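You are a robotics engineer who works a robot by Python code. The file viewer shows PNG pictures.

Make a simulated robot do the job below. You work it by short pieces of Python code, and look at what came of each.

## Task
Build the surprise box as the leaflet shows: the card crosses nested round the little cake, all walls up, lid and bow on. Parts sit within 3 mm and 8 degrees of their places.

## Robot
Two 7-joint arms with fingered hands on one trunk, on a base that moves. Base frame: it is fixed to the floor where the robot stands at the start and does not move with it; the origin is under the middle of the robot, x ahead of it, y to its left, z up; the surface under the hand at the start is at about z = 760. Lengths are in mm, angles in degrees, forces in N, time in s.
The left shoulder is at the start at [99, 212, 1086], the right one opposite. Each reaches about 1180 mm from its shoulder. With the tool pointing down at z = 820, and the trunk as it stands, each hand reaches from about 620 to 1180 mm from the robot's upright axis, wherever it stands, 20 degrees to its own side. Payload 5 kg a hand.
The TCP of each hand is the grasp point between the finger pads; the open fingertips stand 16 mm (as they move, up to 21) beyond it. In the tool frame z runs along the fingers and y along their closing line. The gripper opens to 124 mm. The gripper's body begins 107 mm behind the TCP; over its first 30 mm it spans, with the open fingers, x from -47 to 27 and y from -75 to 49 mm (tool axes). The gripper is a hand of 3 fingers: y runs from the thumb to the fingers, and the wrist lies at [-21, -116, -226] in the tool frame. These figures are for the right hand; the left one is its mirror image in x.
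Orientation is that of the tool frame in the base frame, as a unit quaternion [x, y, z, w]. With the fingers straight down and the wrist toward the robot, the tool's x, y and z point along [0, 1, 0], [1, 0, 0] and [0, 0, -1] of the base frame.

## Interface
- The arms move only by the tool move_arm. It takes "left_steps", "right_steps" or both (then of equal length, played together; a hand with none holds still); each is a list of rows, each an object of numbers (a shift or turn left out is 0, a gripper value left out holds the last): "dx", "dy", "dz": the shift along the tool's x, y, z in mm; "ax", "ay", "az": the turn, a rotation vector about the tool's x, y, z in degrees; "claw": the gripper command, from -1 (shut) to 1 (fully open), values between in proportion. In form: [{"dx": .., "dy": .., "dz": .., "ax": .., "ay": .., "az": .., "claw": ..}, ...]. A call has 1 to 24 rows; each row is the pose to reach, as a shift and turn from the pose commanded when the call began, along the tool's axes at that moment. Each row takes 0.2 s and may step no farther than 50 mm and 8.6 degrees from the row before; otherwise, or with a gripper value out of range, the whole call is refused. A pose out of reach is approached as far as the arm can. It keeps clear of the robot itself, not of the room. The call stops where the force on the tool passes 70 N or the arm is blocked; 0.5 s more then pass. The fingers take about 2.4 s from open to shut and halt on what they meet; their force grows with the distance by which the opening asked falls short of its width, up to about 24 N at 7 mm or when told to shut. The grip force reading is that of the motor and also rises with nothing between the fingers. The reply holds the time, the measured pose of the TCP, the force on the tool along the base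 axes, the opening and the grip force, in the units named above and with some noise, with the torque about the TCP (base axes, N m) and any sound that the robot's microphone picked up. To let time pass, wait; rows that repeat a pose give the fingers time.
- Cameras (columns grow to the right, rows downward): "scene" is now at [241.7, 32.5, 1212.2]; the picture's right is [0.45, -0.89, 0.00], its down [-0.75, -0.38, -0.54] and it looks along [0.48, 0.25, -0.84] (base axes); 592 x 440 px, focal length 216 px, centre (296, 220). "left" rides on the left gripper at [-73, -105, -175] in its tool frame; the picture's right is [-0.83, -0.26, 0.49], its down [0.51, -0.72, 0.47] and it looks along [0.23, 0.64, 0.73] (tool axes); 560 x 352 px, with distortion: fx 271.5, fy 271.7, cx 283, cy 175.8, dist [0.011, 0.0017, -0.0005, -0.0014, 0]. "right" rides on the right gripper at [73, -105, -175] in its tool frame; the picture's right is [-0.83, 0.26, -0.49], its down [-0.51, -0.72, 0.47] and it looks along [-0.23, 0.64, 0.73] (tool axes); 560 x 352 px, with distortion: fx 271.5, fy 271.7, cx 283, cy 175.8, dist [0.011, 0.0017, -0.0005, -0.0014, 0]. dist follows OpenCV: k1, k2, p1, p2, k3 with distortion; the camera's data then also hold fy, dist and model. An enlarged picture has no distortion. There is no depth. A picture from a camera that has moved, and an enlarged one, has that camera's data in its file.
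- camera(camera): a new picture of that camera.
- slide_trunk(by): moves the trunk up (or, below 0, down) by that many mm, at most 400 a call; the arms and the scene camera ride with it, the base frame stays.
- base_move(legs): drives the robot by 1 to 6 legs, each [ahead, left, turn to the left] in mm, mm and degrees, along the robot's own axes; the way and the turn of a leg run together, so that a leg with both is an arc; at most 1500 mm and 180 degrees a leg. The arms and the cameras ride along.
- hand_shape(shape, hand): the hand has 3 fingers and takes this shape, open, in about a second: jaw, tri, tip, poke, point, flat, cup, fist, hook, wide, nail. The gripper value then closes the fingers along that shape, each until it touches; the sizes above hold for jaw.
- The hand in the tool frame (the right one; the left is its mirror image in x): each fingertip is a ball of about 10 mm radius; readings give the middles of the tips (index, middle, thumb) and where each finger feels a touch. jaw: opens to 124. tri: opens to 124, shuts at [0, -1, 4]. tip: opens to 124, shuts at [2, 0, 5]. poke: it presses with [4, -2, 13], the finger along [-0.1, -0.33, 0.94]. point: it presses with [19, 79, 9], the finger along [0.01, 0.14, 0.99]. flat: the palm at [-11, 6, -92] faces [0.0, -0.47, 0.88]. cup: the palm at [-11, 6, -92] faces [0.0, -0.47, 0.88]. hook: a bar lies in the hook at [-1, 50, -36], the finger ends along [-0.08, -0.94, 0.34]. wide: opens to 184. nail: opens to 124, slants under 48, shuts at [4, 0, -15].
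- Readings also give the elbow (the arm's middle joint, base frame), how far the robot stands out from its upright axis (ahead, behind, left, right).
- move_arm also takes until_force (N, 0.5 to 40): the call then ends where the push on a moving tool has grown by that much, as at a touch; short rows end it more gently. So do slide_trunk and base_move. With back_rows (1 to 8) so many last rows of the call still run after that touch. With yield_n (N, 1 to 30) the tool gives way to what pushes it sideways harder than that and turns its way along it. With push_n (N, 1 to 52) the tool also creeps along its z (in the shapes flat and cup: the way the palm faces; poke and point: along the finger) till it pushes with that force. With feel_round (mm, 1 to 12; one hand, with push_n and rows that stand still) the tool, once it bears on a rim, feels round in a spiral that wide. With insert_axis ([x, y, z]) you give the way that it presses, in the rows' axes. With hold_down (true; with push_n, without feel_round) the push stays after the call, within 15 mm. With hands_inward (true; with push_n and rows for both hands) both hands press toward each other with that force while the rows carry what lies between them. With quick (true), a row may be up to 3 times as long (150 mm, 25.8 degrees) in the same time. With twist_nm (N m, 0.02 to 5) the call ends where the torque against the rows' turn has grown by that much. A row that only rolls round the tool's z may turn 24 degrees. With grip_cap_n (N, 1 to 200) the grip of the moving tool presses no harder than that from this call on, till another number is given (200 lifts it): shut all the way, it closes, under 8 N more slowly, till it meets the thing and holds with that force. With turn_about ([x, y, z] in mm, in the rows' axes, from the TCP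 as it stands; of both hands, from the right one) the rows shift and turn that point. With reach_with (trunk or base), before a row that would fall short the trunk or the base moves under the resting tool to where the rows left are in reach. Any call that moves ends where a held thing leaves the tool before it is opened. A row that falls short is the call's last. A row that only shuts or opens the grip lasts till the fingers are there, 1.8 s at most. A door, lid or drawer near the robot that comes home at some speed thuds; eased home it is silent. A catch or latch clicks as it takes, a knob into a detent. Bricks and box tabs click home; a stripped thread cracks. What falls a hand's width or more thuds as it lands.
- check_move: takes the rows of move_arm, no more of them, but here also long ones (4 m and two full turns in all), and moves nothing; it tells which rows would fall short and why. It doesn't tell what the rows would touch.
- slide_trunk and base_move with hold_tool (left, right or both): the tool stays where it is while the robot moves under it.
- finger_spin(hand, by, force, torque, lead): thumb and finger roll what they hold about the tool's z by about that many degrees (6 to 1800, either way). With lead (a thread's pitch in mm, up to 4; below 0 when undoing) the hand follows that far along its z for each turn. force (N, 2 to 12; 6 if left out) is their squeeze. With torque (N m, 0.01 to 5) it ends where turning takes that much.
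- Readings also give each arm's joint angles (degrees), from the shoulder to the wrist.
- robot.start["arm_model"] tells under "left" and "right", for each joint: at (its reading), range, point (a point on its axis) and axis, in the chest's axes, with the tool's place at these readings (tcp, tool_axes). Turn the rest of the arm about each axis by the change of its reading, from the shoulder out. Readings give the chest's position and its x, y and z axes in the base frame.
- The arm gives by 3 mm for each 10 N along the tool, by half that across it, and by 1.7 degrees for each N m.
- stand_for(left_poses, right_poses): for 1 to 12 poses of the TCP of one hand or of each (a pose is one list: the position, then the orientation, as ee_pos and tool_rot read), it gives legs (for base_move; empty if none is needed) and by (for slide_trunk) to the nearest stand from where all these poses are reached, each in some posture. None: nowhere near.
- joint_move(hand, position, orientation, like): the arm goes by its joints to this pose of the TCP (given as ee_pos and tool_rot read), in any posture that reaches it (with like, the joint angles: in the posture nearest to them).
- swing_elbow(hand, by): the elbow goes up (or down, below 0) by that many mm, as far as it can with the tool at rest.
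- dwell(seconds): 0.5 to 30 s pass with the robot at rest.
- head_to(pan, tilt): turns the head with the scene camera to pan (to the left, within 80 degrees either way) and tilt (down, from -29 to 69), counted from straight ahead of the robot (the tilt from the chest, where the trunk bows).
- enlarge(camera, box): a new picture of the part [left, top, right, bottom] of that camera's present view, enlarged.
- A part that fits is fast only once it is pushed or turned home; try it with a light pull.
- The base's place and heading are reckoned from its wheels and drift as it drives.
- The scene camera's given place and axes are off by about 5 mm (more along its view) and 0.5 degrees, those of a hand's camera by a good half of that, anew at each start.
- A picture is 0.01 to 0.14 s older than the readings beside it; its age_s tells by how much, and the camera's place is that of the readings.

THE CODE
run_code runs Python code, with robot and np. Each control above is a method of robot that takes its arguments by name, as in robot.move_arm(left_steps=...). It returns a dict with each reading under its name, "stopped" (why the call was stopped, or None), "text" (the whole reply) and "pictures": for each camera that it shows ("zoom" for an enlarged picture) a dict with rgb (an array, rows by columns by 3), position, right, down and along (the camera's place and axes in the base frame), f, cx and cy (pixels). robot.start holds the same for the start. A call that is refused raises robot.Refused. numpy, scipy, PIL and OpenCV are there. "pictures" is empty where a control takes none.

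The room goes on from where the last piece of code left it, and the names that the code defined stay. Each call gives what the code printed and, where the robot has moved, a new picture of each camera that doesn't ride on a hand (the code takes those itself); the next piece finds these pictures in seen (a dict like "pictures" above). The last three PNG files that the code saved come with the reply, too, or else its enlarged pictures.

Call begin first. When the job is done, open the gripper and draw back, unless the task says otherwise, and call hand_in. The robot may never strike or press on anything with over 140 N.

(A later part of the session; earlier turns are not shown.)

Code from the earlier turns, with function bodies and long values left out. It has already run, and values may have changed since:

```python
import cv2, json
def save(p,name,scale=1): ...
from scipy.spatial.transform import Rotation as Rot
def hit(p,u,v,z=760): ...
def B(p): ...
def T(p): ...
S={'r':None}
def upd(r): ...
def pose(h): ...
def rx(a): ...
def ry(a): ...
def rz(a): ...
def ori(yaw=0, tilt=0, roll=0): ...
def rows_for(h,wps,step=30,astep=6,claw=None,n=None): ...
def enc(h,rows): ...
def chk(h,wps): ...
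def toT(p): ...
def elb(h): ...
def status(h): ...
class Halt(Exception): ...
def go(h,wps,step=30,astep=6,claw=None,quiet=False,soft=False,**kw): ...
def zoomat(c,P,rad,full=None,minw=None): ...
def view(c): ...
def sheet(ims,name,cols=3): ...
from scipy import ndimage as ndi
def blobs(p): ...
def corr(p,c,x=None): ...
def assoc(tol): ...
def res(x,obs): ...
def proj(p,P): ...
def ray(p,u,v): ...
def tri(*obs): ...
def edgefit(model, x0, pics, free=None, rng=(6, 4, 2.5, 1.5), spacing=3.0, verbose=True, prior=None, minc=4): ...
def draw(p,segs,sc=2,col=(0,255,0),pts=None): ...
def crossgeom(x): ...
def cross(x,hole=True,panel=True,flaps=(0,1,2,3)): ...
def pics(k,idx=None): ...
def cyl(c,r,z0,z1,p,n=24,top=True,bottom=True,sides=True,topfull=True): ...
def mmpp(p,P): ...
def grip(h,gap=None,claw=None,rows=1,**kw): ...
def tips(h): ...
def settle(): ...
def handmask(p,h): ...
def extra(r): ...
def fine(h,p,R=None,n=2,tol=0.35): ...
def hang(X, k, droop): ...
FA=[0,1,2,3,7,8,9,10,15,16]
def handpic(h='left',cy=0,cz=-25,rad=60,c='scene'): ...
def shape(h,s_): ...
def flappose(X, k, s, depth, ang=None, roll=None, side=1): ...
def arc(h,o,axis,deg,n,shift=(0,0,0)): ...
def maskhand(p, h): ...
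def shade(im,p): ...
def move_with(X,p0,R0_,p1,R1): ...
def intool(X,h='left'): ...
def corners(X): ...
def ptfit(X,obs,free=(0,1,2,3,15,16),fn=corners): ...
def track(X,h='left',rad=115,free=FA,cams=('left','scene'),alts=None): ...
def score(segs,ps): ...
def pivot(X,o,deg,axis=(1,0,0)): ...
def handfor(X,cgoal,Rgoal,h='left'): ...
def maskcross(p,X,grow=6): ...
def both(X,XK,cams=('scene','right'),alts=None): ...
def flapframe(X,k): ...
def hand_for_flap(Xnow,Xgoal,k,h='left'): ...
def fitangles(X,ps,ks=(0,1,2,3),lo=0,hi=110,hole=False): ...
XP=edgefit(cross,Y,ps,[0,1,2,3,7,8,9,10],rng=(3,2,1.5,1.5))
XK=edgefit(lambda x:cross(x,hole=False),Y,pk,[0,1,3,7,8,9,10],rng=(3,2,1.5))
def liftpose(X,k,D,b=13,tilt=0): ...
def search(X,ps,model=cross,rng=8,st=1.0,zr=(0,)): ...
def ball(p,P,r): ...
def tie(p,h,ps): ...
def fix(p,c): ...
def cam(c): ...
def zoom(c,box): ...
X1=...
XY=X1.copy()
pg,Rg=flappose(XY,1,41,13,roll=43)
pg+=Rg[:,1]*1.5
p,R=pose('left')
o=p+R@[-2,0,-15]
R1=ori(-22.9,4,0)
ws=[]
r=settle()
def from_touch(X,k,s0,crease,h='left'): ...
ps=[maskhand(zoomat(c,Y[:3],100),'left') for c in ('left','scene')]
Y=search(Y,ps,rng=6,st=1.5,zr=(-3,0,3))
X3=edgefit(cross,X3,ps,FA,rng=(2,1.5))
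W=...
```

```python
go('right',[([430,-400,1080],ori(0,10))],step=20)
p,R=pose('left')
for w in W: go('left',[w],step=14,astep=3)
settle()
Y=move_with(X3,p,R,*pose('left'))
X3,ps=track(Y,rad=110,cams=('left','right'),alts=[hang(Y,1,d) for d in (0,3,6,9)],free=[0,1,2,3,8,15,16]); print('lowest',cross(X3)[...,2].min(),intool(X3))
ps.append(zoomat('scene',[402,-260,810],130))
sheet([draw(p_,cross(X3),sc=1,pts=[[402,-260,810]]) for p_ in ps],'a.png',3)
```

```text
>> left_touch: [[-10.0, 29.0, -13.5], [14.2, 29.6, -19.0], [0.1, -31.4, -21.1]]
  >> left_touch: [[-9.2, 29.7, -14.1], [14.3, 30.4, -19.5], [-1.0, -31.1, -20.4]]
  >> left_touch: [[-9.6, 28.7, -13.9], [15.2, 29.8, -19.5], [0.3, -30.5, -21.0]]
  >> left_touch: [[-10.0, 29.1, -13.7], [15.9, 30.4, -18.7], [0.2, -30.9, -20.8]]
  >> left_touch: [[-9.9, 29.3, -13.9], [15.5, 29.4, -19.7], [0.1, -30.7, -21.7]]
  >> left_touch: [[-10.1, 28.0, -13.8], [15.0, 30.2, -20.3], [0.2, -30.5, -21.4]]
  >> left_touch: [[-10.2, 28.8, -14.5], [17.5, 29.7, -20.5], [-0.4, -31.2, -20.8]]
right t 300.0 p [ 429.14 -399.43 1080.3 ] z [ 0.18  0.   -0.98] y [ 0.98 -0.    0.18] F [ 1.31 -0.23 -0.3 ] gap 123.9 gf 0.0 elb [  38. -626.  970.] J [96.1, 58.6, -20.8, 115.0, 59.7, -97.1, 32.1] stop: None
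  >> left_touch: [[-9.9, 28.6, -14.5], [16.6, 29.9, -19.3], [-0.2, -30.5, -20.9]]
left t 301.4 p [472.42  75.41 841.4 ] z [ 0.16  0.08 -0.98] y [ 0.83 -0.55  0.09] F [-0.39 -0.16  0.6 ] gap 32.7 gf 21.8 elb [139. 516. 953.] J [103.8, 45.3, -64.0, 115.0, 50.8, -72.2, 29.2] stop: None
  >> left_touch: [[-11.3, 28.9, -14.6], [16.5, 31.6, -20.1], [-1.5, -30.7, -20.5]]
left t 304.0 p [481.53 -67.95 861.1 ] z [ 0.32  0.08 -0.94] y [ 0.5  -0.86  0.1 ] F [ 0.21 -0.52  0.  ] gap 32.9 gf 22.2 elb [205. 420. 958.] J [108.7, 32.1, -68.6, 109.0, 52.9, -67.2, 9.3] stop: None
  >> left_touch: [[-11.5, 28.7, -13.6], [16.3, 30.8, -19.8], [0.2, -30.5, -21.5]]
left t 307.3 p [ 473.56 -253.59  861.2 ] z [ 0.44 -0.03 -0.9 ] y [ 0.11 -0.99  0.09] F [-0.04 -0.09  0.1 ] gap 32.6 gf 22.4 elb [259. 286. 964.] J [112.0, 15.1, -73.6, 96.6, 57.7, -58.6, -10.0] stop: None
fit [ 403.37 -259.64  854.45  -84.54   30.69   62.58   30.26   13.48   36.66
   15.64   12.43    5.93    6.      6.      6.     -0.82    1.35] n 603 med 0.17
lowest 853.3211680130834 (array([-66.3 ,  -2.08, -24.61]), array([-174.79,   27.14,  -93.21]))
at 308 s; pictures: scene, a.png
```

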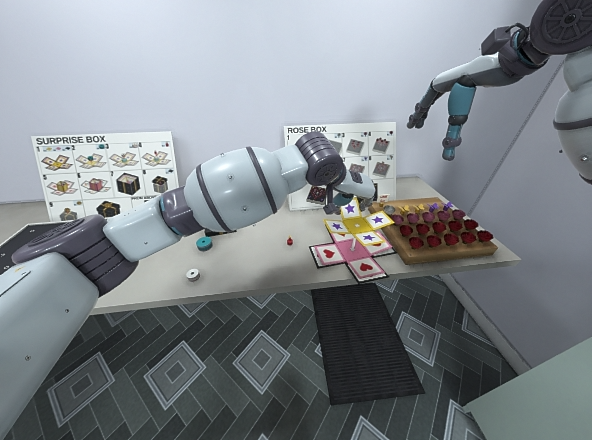

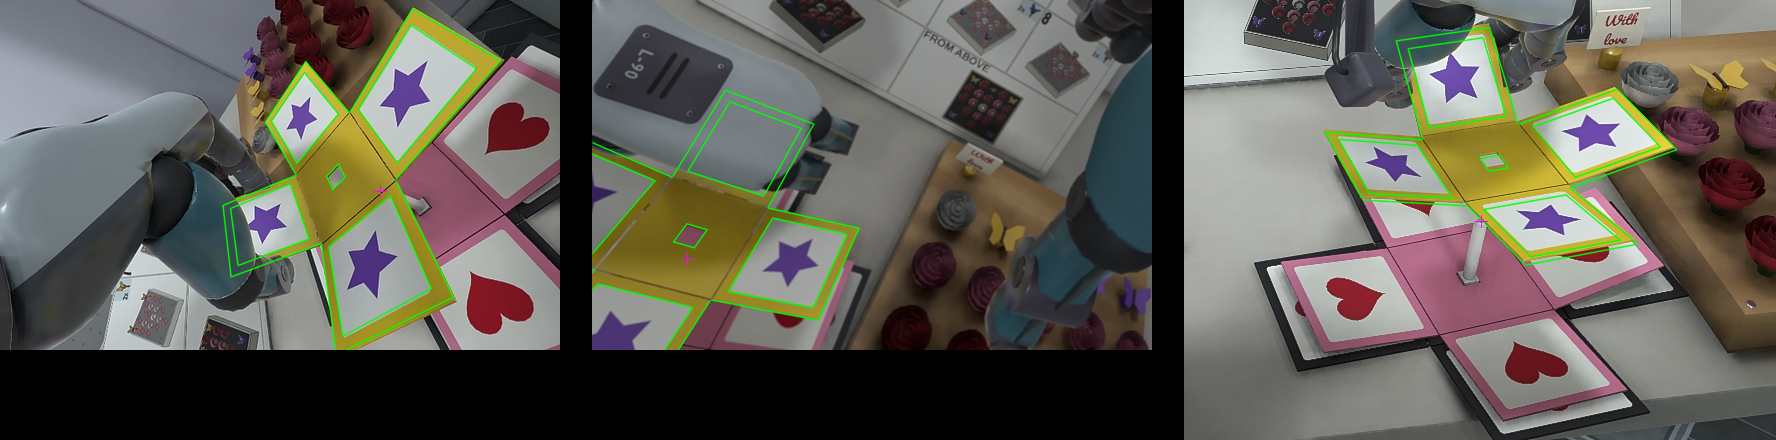

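```python
_extra=extra; SHOWT=[True]
def extra(r):
    if not SHOWT[0]: r=dict(r,text='\n'.join(l for l in r['text'].split('\n') if '_touch' not in l))
    _extra(r)
XP[2]=763.5; XK[2]=761.9
X3,ps=track(X3,rad=130,cams=('scene','right'),free=[0,1,2,3,8,15,16])
P1=edgefit(cross,search(XP,[maskcross(p_,X3) for p_ in ps],rng=3),[maskcross(p_,X3) for p_ in ps],[0,1,2,3],rng=(2,1.5))
p,R=pose('left')
w=handfor(X3,[P1[0],P1[1],818],rz(P1[3]-91)@rx(-3)); go('left',[w],step=10,astep=2); settle()
Y=move_with(X3,p,R,*pose('left'))
X3,ps=track(Y,rad=130,cams=('scene','right'),free=[0,1,2,3,8,15,16]); print(X3[:3]-P1[:3])
top=np.array([P1[0],P1[1],P1[2]+47.5])
zs=[zoomat(c,top,28) for c in ('left','scene','right')]
sheet([draw(p_,cross(X3),sc=1,pts=[top]) for p_ in zs],'a.png',3)
```

```text
fit [ 403.63 -259.65  854.9   -84.78   30.69   62.58   30.26   13.48   31.91
   15.64   12.43    5.93    6.      6.      6.     -0.81    2.32] n 566 med 0.18
fit [ 403.04 -259.32  762.5     7.69   37.72   72.55   37.29    5.53    5.89
    9.8    14.28    5.87    6.      6.      6.      0.      0.  ] n 417 med 0.09
  >> left_touch: [[-10.9, 28.9, -13.8], [16.4, 31.0, -20.7], [0.6, -31.2, -20.7]]
left t 309.0 p [ 474.63 -251.33  822.  ] z [ 0.44 -0.01 -0.9 ] y [ 0.14 -0.99  0.08] F [ 0.55  0.53 -0.9 ] gap 32.6 gf 22.0 elb [252. 290. 946.] J [109.6, 15.3, -75.3, 96.4, 54.4, -57.3, -8.3] stop: None
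fit [ 403.33 -258.55  816.87  -83.71   30.69   62.58   30.26   13.48   30.95
   15.64   12.43    5.93    6.      6.      6.      0.17    1.56] n 590 med 0.26
[ 0.29  0.77 54.37]
at 309 s; pictures: scene, a.png
```

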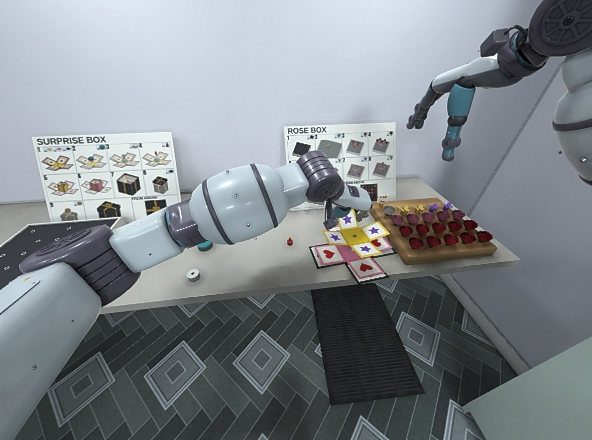

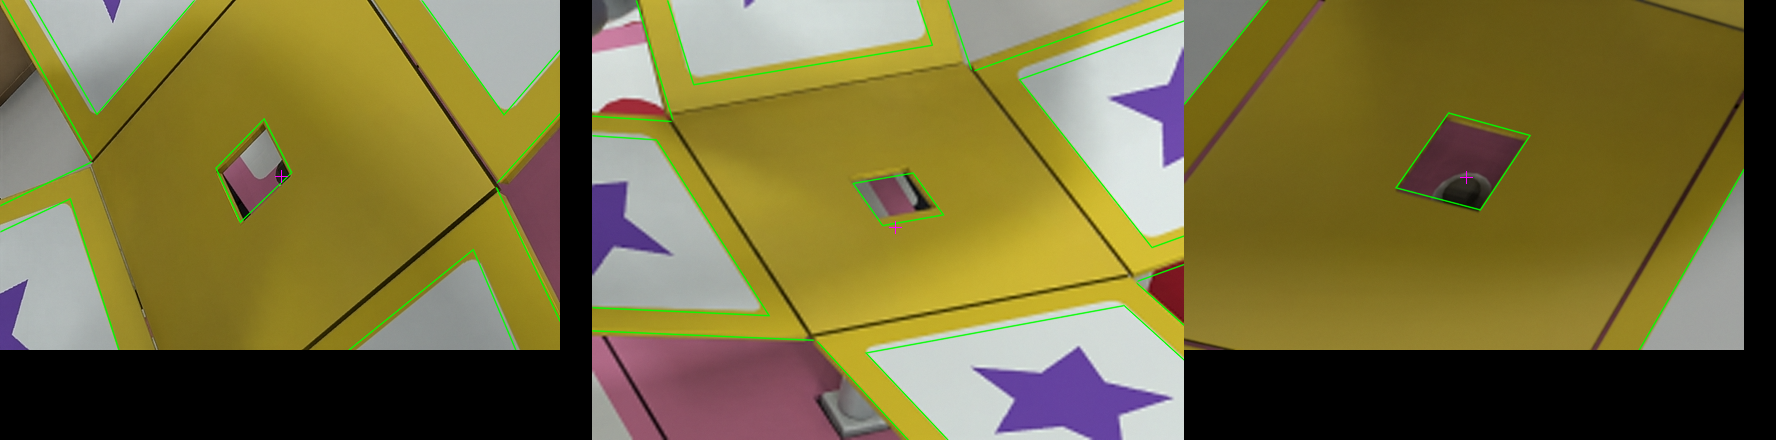

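```python
PT,e=tri((zs[0],288,174),(zs[2],1463-1184,193)); print(PT,e)
Hc,e=tri((zs[0],254,171),(zs[2],1463-1184,161)); print(Hc,e, tri((zs[1],896-592,194),(zs[2],1463-1184,161)))
d=PT-Hc; print(d)
p,R=pose('left')
go('left',[(p+[d[0],d[1],-2],R)]); settle()
zs=[zoomat(c,top,28) for c in ('left','scene','right')]
print(pose('left')[0]-p)
sheet([draw(p_,None,sc=1,pts=[PT]) for p_ in zs],'a.png',3)
```

```text
[ 401.88 -259.97  808.86] [0.61, 0.61]
[ 403.32 -258.43  816.48] [0.03, 0.03] (array([ 403.25, -258.38,  817.88]), [0.37, 0.37])
[-1.43 -1.54 -7.63]
  >> left_touch: [[-10.4, 29.1, -13.7], [15.8, 31.1, -20.4], [-0.2, -31.2, -20.6]]
left t 309.9 p [ 472.32 -252.42  821.  ] z [ 0.44 -0.01 -0.9 ] y [ 0.14 -0.99  0.08] F [-0.98 -0.02 -0.3 ] gap 32.6 gf 21.9 elb [249. 285. 946.] J [109.5, 15.1, -75.4, 96.5, 54.1, -57.4, -8.1] stop: None
[-2.18 -1.03 -1.3 ]
at 310 s; pictures: scene, a.png
```

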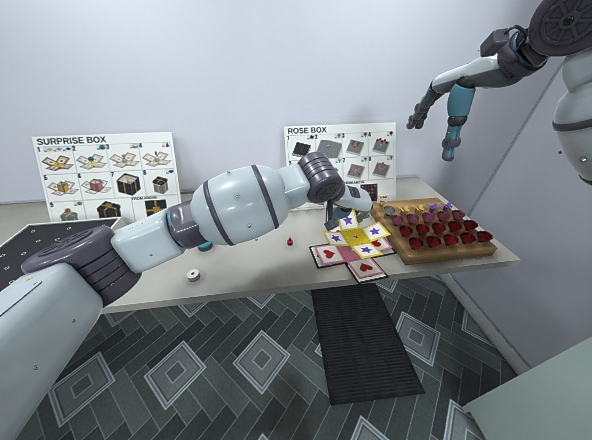

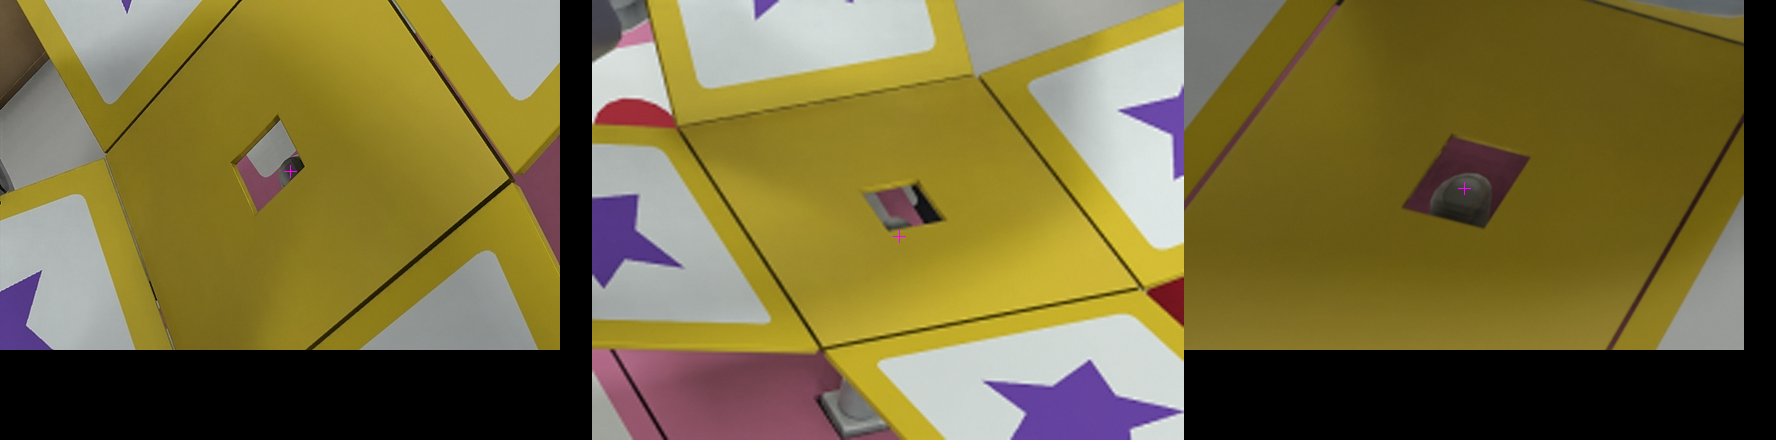

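```python
p0,R0_=pose('left')
go('left',[(p0+[0.4,0,-16],R0_)],step=2,until_force=2.5); settle()
a=[zoomat(c,[402,-260,800],40) for c in ('scene','right')]
Y=X3.copy(); Y[:3]+=[-1.5,-1,-18]
X3,ps=track(Y,rad=130,cams=('scene','right','left'),free=[0,1,2,3,8,15,16]); print(tips('left'))
sheet([draw(p_,None,sc=1) for p_ in a]+[draw(ps[0],cross(X3),sc=1)],'a.png',3)
```

```text
>> left_touch: [[-11.2, 28.6, -14.2], [16.2, 31.0, -20.5], [-0.2, -30.4, -21.0]]
left t 312.7 p [ 473.18 -253.98  806.1 ] z [ 0.44 -0.02 -0.9 ] y [ 0.14 -0.99  0.08] F [ 0.07 -0.35 -1.3 ] gap 32.4 gf 22.0 elb [247. 287. 938.] J [108.4, 15.1, -75.9, 96.1, 53.1, -56.5, -8.3] stop: None
fit [ 402.56 -260.93  799.62  -83.15   30.69   62.58   30.26   13.48   40.92
   15.64   12.43    5.93    6.      6.      6.     -0.23    0.86] n 1019 med 0.32
[[ 469.87 -279.13  800.79]
 [ 491.36 -266.08  809.9 ]
 [ 469.55 -225.95  801.32]]
at 313 s; pictures: scene, a.png
```

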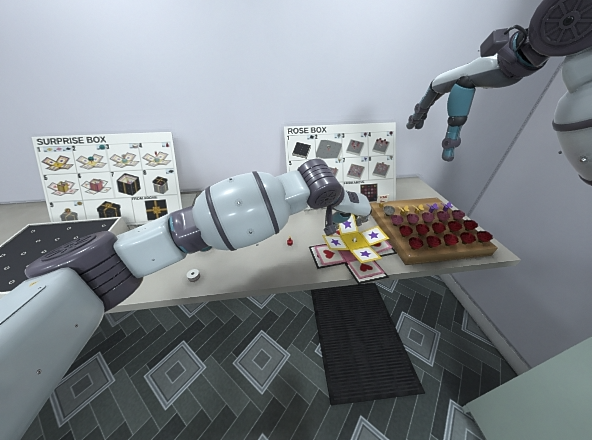

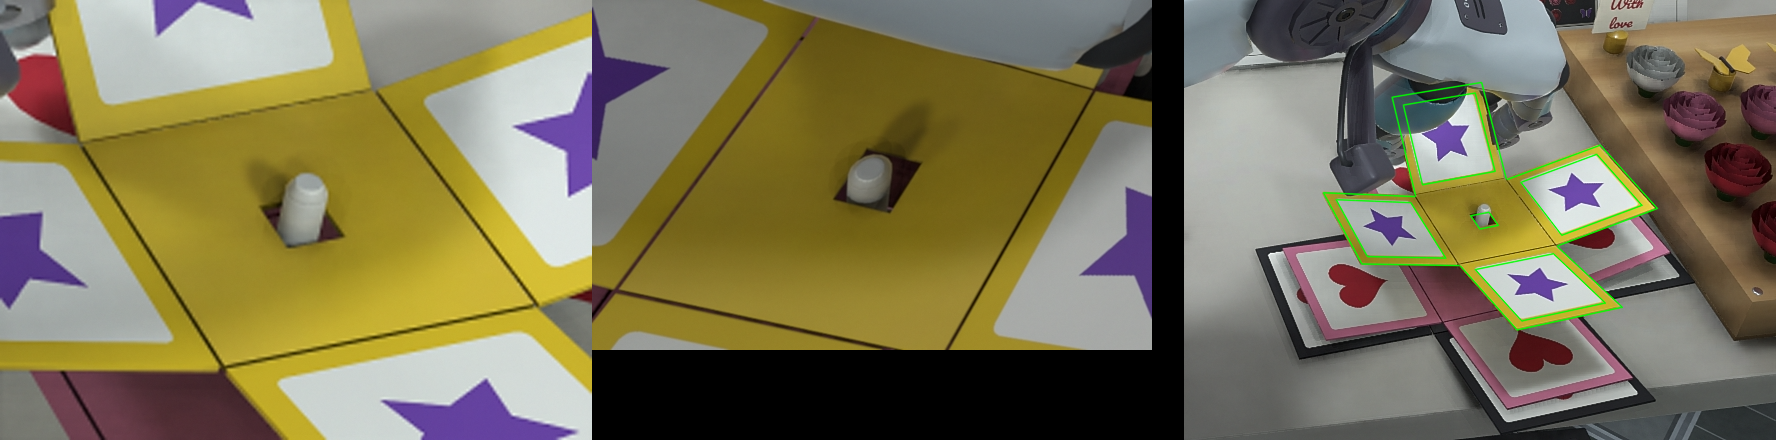

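```python
G1=X3.copy(); G1[:3]=[402.3,-260.0,780]; G1[3]=-83.3; G1[15]=G1[16]=0
G=G1.copy(); G[2]=766; G[8]=60
ws=[hand_for_flap(X3,X3+(G1-X3)*t,1) for t in np.linspace(0,1,7)[1:]]+[hand_for_flap(X3,G1+(G-G1)*t,1) for t in np.linspace(0,1,9)[1:]]
ft=np.array(S['r']['left_fingertips']); print(ws[-1][0]+ft@ws[-1][1].T)
txt=chk('left',ws[-1:]); print(txt)
print('cam',ws[-1][0]+ws[-1][1]@[-73,-105,-175],'wrist',ws[-1][0]+ws[-1][1]@[21,-116,-226])
if 'every row' in txt:
    r=go('left',ws,step=4,astep=3,until_force=3); settle()
    a=[zoomat(c,[402,-260,770],40) for c in ('scene','left')]+[zoomat('scene',[402,-260,770],130)]
    sheet([draw(p_,None,sc=1) for p_ in a],'a.png',3)
```

```text
[[ 466.99 -278.69  779.08]
 [ 484.06 -266.23  795.49]
 [ 466.24 -225.57  781.75]]
every row is in reach
left fingertips at the last pose, as now bent (base frame): [[538.0, -73.0, 778.0], [549.0, -55.0, 795.0], [517.0, -25.0, 782.0]]
cam [ 281.38 -162.39  847.58] wrist [ 308.53 -139.93  949.15]
  >> left_touch: [[-11.5, 29.4, -14.3], [16.3, 31.5, -20.2], [-0.5, -29.6, -21.5]]
left t 316.5 p [ 467.05 -251.27  786.9 ] z [ 0.71  0.02 -0.7 ] y [ 0.11 -0.99  0.08] F [0.42 0.47 0.2 ] gap 32.3 gf 22.5 elb [234. 292. 899.] J [104.0, 16.2, -80.1, 104.1, 25.4, -56.0, -2.3] stop: None
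at 317 s; pictures: scene, a.png
```

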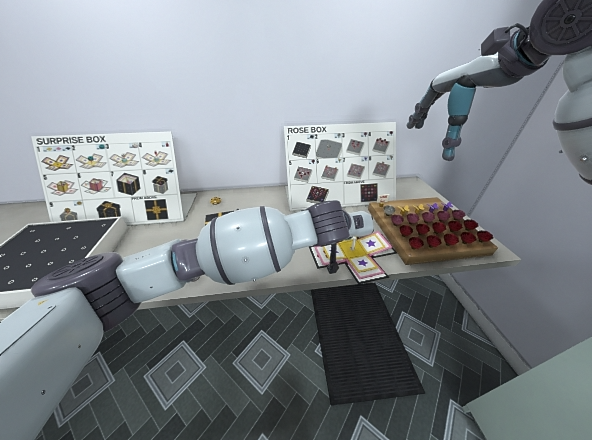

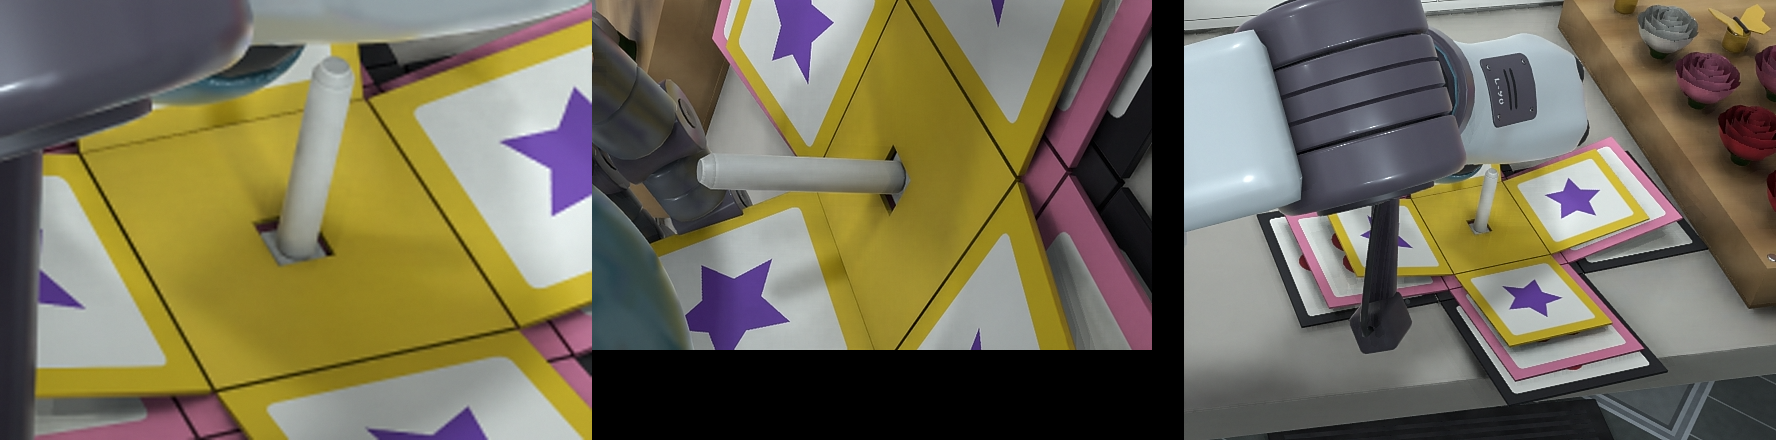

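```python
p,R=pose('left')
go('left',[(p+[-1.2,0,-1.5],R)])
rows=[dict(claw=g/62-1) for g in (38,42,46,50,54,58,62,68,74,80,84,84)]
r=upd(robot.move_arm(left_steps=rows)); extra(r); status('left')
p,R=pose('left')
go('left',[(p+[0,0,75],R),([400,-150,900],ori(-50,0,15))],step=15,astep=4,soft=True,grip_cap_n=200); settle()
zs=[zoomat(c,[402,-260,765],130) for c in ('left','scene','right')]+[zoomat(c,[402,-260,770],25) for c in ('left','scene','right')]
sheet([draw(p_,None,sc=1) for p_ in zs if p_ is not None],'a.png',3)
```

```text
>> left_touch: [[-10.0, 29.5, -15.4], [15.5, 31.2, -19.4], [-0.3, -29.4, -21.0]]
left t 317.5 p [ 467.05 -252.03  784.2 ] z [ 0.71  0.02 -0.7 ] y [ 0.11 -0.99  0.08] F [-0.61 -0.93 -1.4 ] gap 32.3 gf 21.5 elb [237. 292. 898.] J [103.8, 16.2, -80.1, 104.2, 25.2, -56.0, -2.2] stop: None
left t 322.5 p [ 467.09 -251.94  784.3 ] z [ 0.71  0.02 -0.7 ] y [ 0.11 -0.99  0.08] F [ 0.97 -0.52  0.7 ] gap 85.0 gf 0.1 elb [233. 295. 898.] J [103.8, 16.2, -80.1, 104.2, 25.2, -56.0, -2.2] stop: None
left t 326.3 p [ 400.43 -149.98  900.6 ] z [ 0.2   0.17 -0.97] y [ 0.64 -0.77 -0.  ] F [ 0.66 -0.5   1.2 ] gap 85.0 gf 0.1 elb [246. 319. 953.] J [109.2, 18.8, -64.8, 112.2, 48.8, -89.5, 25.9] stop: None
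at 327 s; pictures: scene, a.png
```

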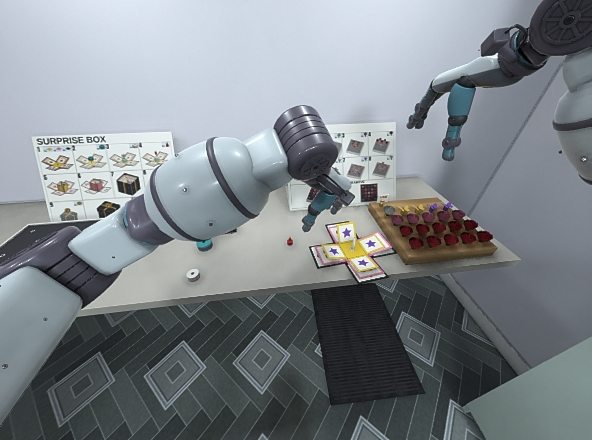

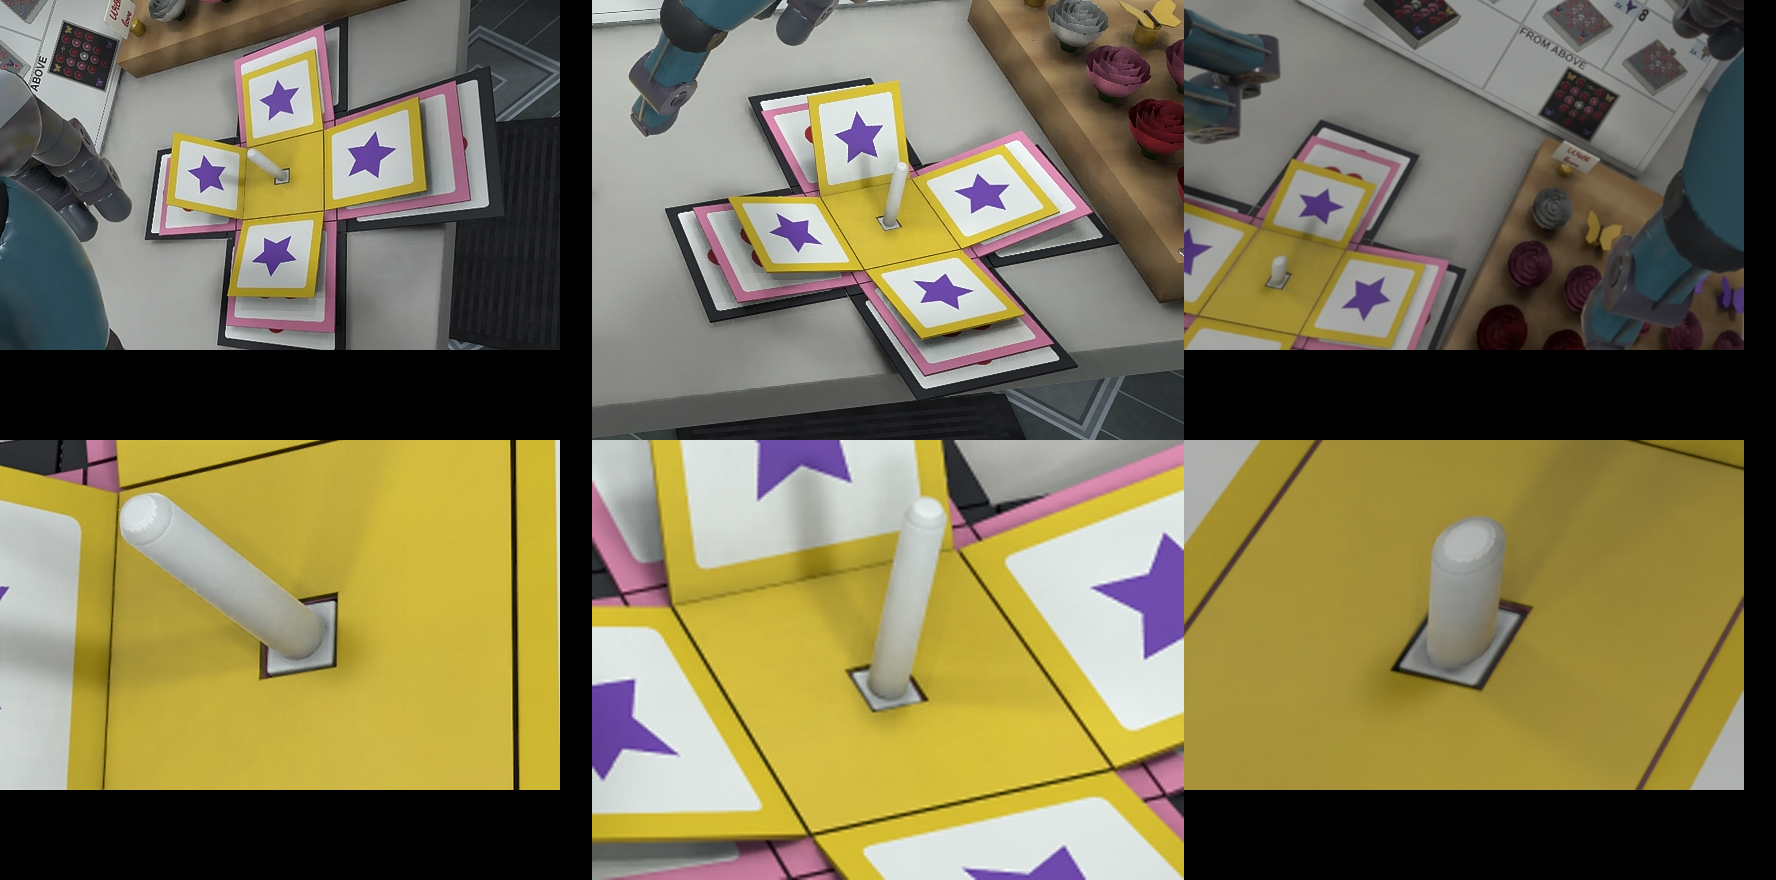

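```python
ps=[maskhand(maskhand(p_,'left'),'right') for p_ in zs[:3]]
def polys(X):
    c,R,fl=crossgeom(X); a,h,w=X[4:7]
    return [corners(X)]+[np.array([o+t*w,o+t*w+d*h,o-t*w+d*h,o-t*w]) for o,d,t in fl]
def visible(P,C,quads):
    # P (n,3) points, C camera; hidden if the ray to the camera crosses a quad
    vis=np.ones(len(P),bool); D=C-P
    for Q in quads:
        e1=Q[1]-Q[0]; e2=Q[3]-Q[0]; n=np.cross(e1,e2); n/=np.linalg.norm(n)
        den=D@n; t=((Q[0]-P)@n)/np.where(np.abs(den)<1e-9,1e-9,den); H=P+D*t[:,None]-Q[0]
        a=H@e1/(e1@e1); b=H@e2/(e2@e2); m=0.02
        vis&=~((t*np.linalg.norm(D,axis=1)>0.6)&(t<1)&(a>-m)&(a<1+m)&(b>-m)&(b<1+m))
    return vis
def grad(p_):
    if 'g' not in p_:
        im=cv2.GaussianBlur(p_['rgb'].astype(np.float32),(0,0),0.9)
        p_['g']=np.minimum(np.sqrt((cv2.Sobel(im,-1,1,0)**2+cv2.Sobel(im,-1,0,1)**2).sum(2)),150)*p_.get('mask',1)
    return p_['g']
def vscore(segs,ps,quads,n=16):
    P=np.concatenate([np.linspace(s0[0],s0[1],n+2)[1:-1] for s0 in segs]); tot=0; cnt=0
    for p_ in ps:
        v=visible(P,p_['position'],quads)
        if v.any():
            uv=proj(p_,P[v]); tot+=ndi.map_coordinates(grad(p_),uv[:,::-1].T,order=1).sum(); cnt+=v.sum()
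    return tot/(cnt+30)
ST={}
def allquads(skip=None):
    return [q for n_,X in ST.items() for i,q in enumerate(polys(X)) if (n_,i-1)!=skip]
def refine(ps,names=('y','p','k'),arange=None,shift=3,ks=(0,1,2,3),yaw=2):
    # common shift, then per-flap angle search with hiding, then per-cross pose
    if shift:
        segs=np.concatenate([cross(X,hole=False) for X in ST.values()]); P=np.concatenate([np.linspace(s0[0],s0[1],8)[1:-1] for s0 in segs]); qs=allquads()
        V=[visible(P,p_['position'],qs) for p_ in ps]; c0=ST['k'][:3].copy(); best=None
        for a in np.arange(-yaw,yaw+.1,1.0):
            Pr=(P-c0)@rz(a).T+c0
            for du in np.arange(-shift,shift+.1,0.75):
                for dv in np.arange(-shift,shift+.1,0.75):
                    sc=sum(ndi.map_coordinates(grad(p_),proj(p_,Pr[v]+[du,dv,0])[:,::-1].T,order=1).sum() for p_,v in zip(ps,V))
                    if best is None or sc>best[0]: best=(sc,du,dv,a)
        for X in ST.values(): X[0]+=best[1]; X[1]+=best[2]; X[3]+=best[3]
    for n_ in names:
        X=ST[n_]
        for k in ks:
            lo,hi=(arange or {}).get((n_,k),(X[7+k]-4,X[7+k]+4)); A=np.arange(max(lo,-3),hi+.1,0.5); qs=allquads((n_,k)); sc=[]
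            for a in A:
                Y=X.copy(); Y[7+k]=a; sc.append(vscore(cross(Y,hole=False,flaps=(k,),panel=a<80),ps,qs))
            X[7+k]=A[int(np.argmax(sc))]
        qs=[q for m_,Z in ST.items() if m_!=n_ for q in polys(Z)]
        for it in range(2):
            for j,dl in ((0,0.3),(1,0.3),(3,0.4)):
                sc=[]
                for s_ in range(-3,4):
                    Y=X.copy(); Y[j]+=s_*dl; sc.append(vscore(cross(Y,hole=False),ps,qs+polys(Y),n=8))
                X[j]+=(int(np.argmax(sc))-3)*dl
    for n_,X in ST.items(): print(n_,X[:4],X[7:11])
def drawall(p_,sc=1):
    qs=allquads(); im=cv2.resize(p_['rgb'],None,fx=sc,fy=sc,interpolation=cv2.INTER_CUBIC)
    for n_,X in ST.items():
        P=np.concatenate([np.linspace(s0[0],s0[1],14) for s0 in cross(X,hole=False,panel=False)]); P=P[visible(P,p_['position'],qs)]
        for u,v in ((proj(p_,P)+0.5)*sc-0.5) if len(P) else []:
            if abs(u)<1e4 and abs(v)<1e4: cv2.circle(im,(int(round(u)),int(round(v))),1,dict(y=(0,0,255),p=(0,255,0),k=(0,255,255))[n_],-1)
    return im
Y=XY.copy(); Y[:4]=[402.5,-260,765,6.5]; Y[7:11]=[55,15,15,13]; Y[15:]=0
ST=dict(y=Y,p=XP.copy(),k=XK.copy())
refine(ps,arange={('y',0):(35,70),('y',1):(5,30),('y',2):(5,30),('y',3):(5,30)}); refine(ps,shift=0)
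sheet([drawall(p_) for p_ in ps],'a.png',3)
```

```text
y [ 401.45 -259.55  765.      7.3 ] [56.5 14.5 14.  14.5]
p [ 401.49 -259.    763.5     7.67] [ 4.53  6.89  9.3  14.28]
k [ 401.5  -259.52  761.9     5.81] [5.19 1.   9.62 0.5 ]
y [ 401.45 -259.55  765.      7.3 ] [57.  15.  14.  13.5]
p [ 401.49 -259.    763.5     7.67] [ 4.53  6.39  9.3  14.28]
k [ 401.5  -259.52  761.9     5.81] [5.19 1.   9.62 0.5 ]
at 327 s; pictures: a.png
```

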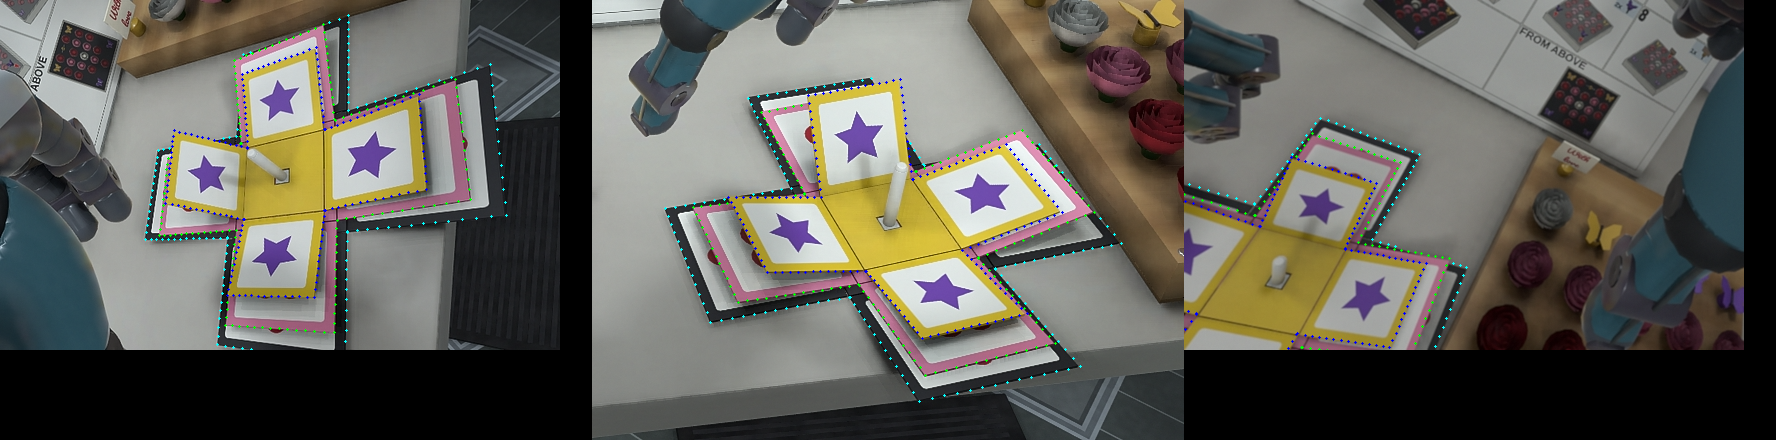

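```python
SHOWT[0]=True
c0=ST['k'][:3].copy(); Rg=ori(-84.2,0,0)
def at(P,R,off): return np.array(P,float)-R@np.array(off,float)
pg=at([c0[0],c0[1],783],Rg,[3,3,0])
cn=c0+[0,32,0]
def tiltpose(p,R,c,yaw,k,deg):
    Rk=rz(yaw+90*k); o=np.array([c[0],c[1],760.4])+Rk[:,0]*44.6; Q=Rot.from_rotvec(np.radians(deg)*Rk[:,1]).as_matrix(); return o+Q@(p-o),Q@R
txt=chk('left',[(pg+[0,0,70],Rg),(pg,Rg)]+[tiltpose(pg+[0,32,0],Rg,cn,5.8,k,18) for k in (1,3,0)]); print(txt)
go('left',[(pg+[0,0,90],Rg)],claw=30/62-1); go('left',[(pg+[0,0,55],Rg)],step=15); settle()
z=maskhand(zoomat('left',c0,120),'left'); s_=maskhand(zoomat('scene',c0,120),'left')
Y=edgefit(cross,search(ST['y'],[z],rng=4),[z],[0,1,2,3],rng=(2,1.5))
z2=zoomat('left',c0+[0,0,35],35)
sheet([draw(z,cross(Y),sc=1),draw(z2,None,sc=1,pts=[Y[:3]+[0,0,45]]),draw(s_,None,sc=1,pts=tips('left'))],'a.png',3)
```

```text
every row is in reach
left fingertips at the last pose, as now bent (base frame): [[479.0, -98.0, 795.0], [498.0, -88.0, 787.0], [436.0, -2.0, 793.0]]
left t 328.7 p [ 397.55 -257.61  872.1 ] z [-0.01 -0.   -1.  ] y [ 0.1 -1.   0. ] F [ 0.19 -0.84 -0.1 ] gap 29.0 gf 0.0 elb [251. 239. 928.] J [106.4, 9.0, -61.1, 91.0, 76.4, -78.1, -11.1] stop: None
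left t 329.7 p [ 398.28 -256.4   838.8 ] z [-0. -0. -1.] y [ 0.11 -0.99  0.  ] F [ 0.52  0.21 -0.3 ] gap 29.0 gf 0.0 elb [248. 242. 907.] J [104.0, 9.6, -62.2, 91.5, 73.9, -76.1, -11.5] stop: None
fit [ 402.29 -258.87  763.7     7.37   30.69   62.58   30.26   57.     15.
   14.     13.5     5.93    6.      6.      6.      0.      0.  ] n 305 med 0.09
at 330 s; pictures: scene, a.png
```

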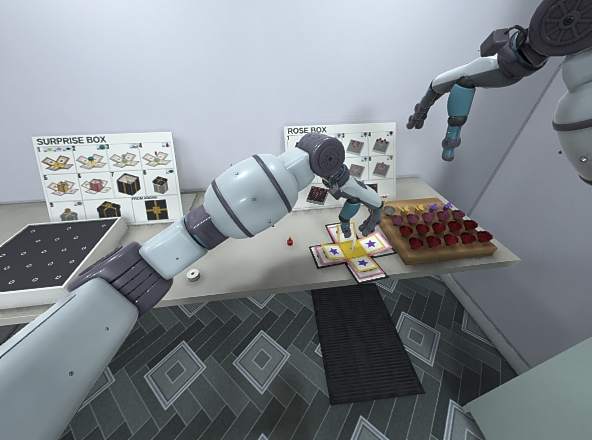

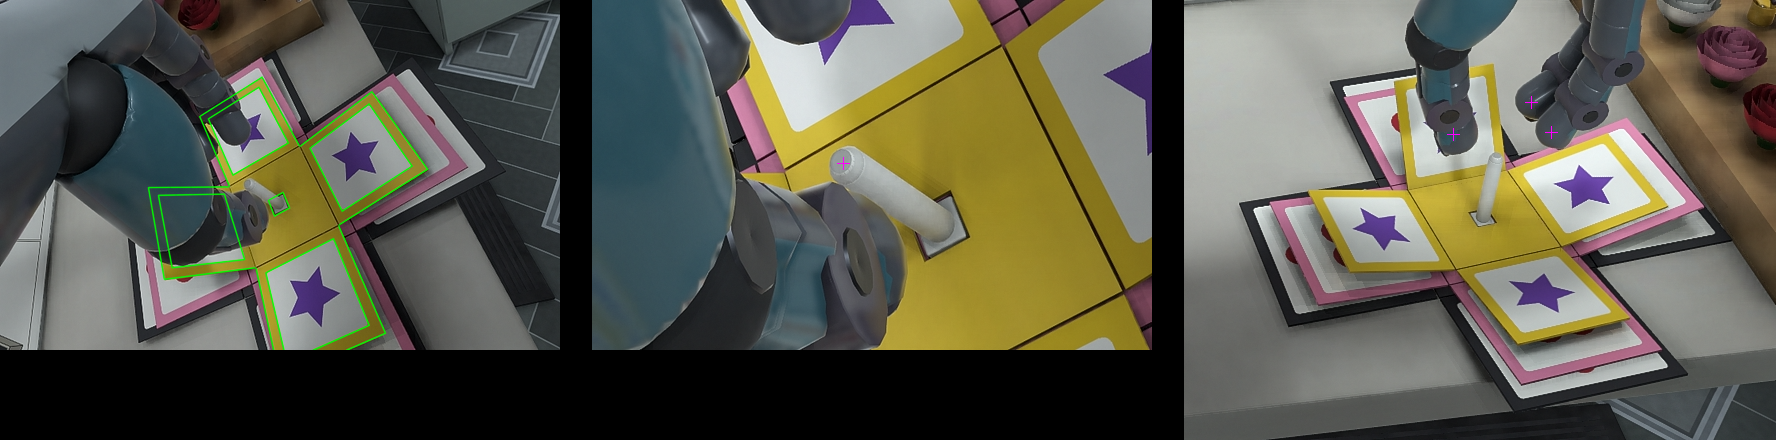

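```python
pg=at([Y[0],Y[1],783],Rg,[3,3,0])
go('left',[(pg+[0,0,8],Rg)],step=10)
fine('left',pg+[0,0,6],Rg,n=1)
r=go('left',[(pg+[0,0,-6],Rg)],step=1.0,until_force=1.5)
p,R=pose('left'); zb=p[2]
fine('left',[pg[0],pg[1],zb+2.0],Rg,n=2)
r=grip('left',claw=-1,rows=3,grip_cap_n=14); status('left'); print(r['left_fingertips'],T(r['left_mean force']))
sheet([draw(zoomat(c,c0+[0,0,15],60),None,sc=1) for c in ('left','scene')],'a.png',2)
```

```text
left t 331.5 p [ 399.86 -257.29  790.5 ] z [-0.    0.01 -1.  ] y [ 0.1  -1.   -0.01] F [-0.13 -0.05  0.1 ] gap 29.0 gf 0.1 elb [234. 245. 888.] J [101.5, 10.0, -64.3, 90.6, 72.5, -73.6, -13.7] stop: None
left t 333.0 p [ 397.46 -255.51  790.1 ] z [-0. -0. -1.] y [ 0.11 -0.99  0.  ] F [-0.16  0.39  0.2 ] gap 29.0 gf 0.1 elb [239. 247. 880.] J [101.1, 10.4, -64.1, 91.1, 72.1, -73.1, -13.2] stop: None
  >> stopped in row 12 (left hand): the force on the tool changed by as much as was asked; the commanded pose now lies on the row's line, as far along as the tool got
left t 335.8 p [ 399.25 -256.16  780.1 ] z [-0.    0.01 -1.  ] y [ 0.1  -1.   -0.01] F [-0.43 -0.25 -0.3 ] gap 29.0 gf 0.0 elb [236. 249. 880.] J [100.8, 10.1, -64.5, 90.4, 72.0, -73.0, -14.2] stop: stopped in row 12 (left hand): the force on the tool changed by as much as was asked; the commanded pose now lies on the row's line, as far along as the tool got
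left t 338.6 p [ 397.94 -256.69  781.6 ] z [-0. -0. -1.] y [ 0.11 -0.99  0.  ] F [-0.03  0.45  0.  ] gap 29.0 gf 0.2 elb [234. 248. 880.] J [100.5, 10.3, -64.3, 90.7, 71.7, -72.7, -13.6] stop: None
  >> left_touch: [-, [6.9, 4.8, 4.1], [-0.9, -0.9, 3.4]]
left t 340.7 p [ 398.51 -255.85  781.7 ] z [-0. -0. -1.] y [ 0.11 -0.99  0.  ] F [-0.13  2.01  0.8 ] gap 0.0 gf 9.5 elb [235. 250. 879.] J [100.5, 10.3, -64.3, 90.8, 71.7, -72.7, -13.6] stop: None
[[-8.4, 1.6, 4.1], [14.7, 6.6, 4.8], [0.2, -8.3, 3.8]] [ 0.08  0.39 -0.08]
at 341 s; pictures: scene, a.png
```

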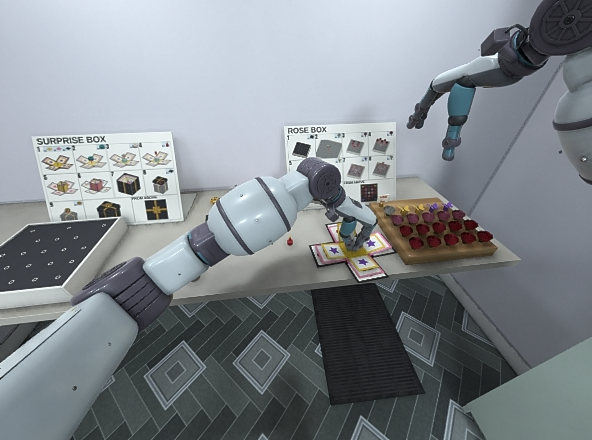

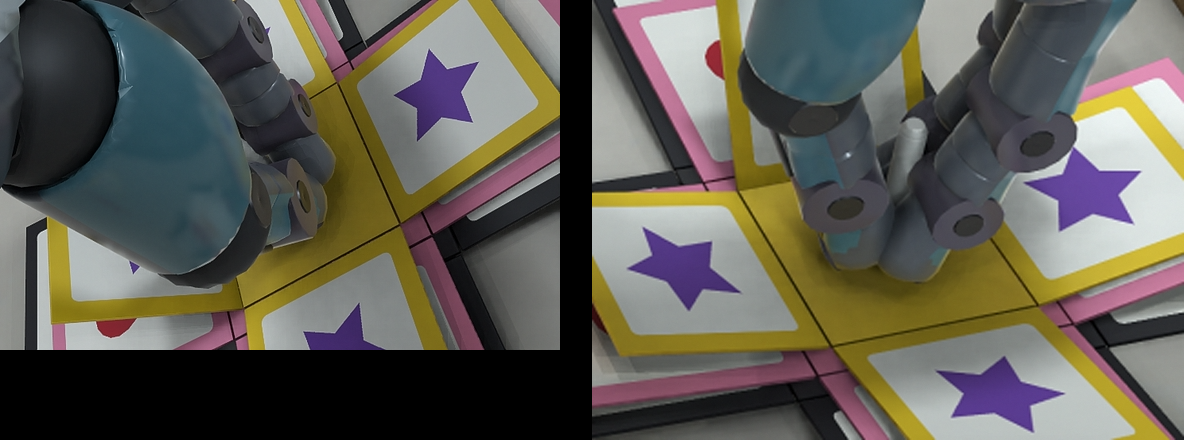

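```python
r=grip('left',claw=-1,rows=2,grip_cap_n=22)
p,R=pose('left')
go('left',[(p+[2,32,0.5],R)],step=4); settle()
p,R=pose('left'); cn=p+R@[3.5,4,0]; print(cn)
ws=[tiltpose(p,R,cn,5.8,3,d) for d in np.linspace(0,17,9)[1:]]
r=go('left',ws,soft=True,until_force=6); r=settle(); extra(r); print(T(r['left_mean force']))
a=zoomat('scene',cn,130)
ws=[tiltpose(p,R,cn,5.8,3,d) for d in np.linspace(17,0,9)[1:]]
r=go('left',ws,soft=True); r=settle(); print(T(r['left_mean force']))
b=zoomat('scene',cn,130)
sheet([a,b],'a.png',2)
```

```text
>> left_touch: [-, [7.2, 5.6, 1.2], -]
  >> left_touch: [-, [6.6, 6.8, 0.0], -]
left t 343.7 p [ 401.41 -224.71  782.1 ] z [-0.   -0.01 -1.  ] y [ 0.11 -0.99  0.01] F [ 0.24 -0.21  0.2 ] gap 0.0 gf 15.2 elb [228. 276. 876.] J [99.7, 13.5, -63.2, 93.2, 72.8, -73.3, -14.7] stop: None
[ 405.37 -228.44  781.8 ]
  >> left_touch: [[-1.1, 9.4, -13.3], -, -]
left t 346.3 p [ 401.83 -232.16  796.5 ] z [-0.03  0.29 -0.96] y [ 0.1  -0.95 -0.29] F [-0.3  -0.96 -0.9 ] gap 0.0 gf 22.1 elb [259. 212. 931.] J [107.9, 6.0, -68.7, 84.9, 72.7, -86.7, -10.9] stop: None
  >> left_touch: [[-1.3, 10.0, -13.7], -, -]
[ 0.12  0.01 -0.54]
left t 348.8 p [ 400.33 -227.51  781.1 ] z [-0. -0. -1.] y [ 0.1  -0.99  0.  ] F [ 0.68 -0.18  0.3 ] gap 0.0 gf 21.9 elb [231. 274. 880.] J [99.7, 13.3, -63.3, 92.9, 72.8, -73.2, -14.9] stop: None
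[ 0.23  0.12 -0.02]
at 349 s; pictures: scene, a.png
```

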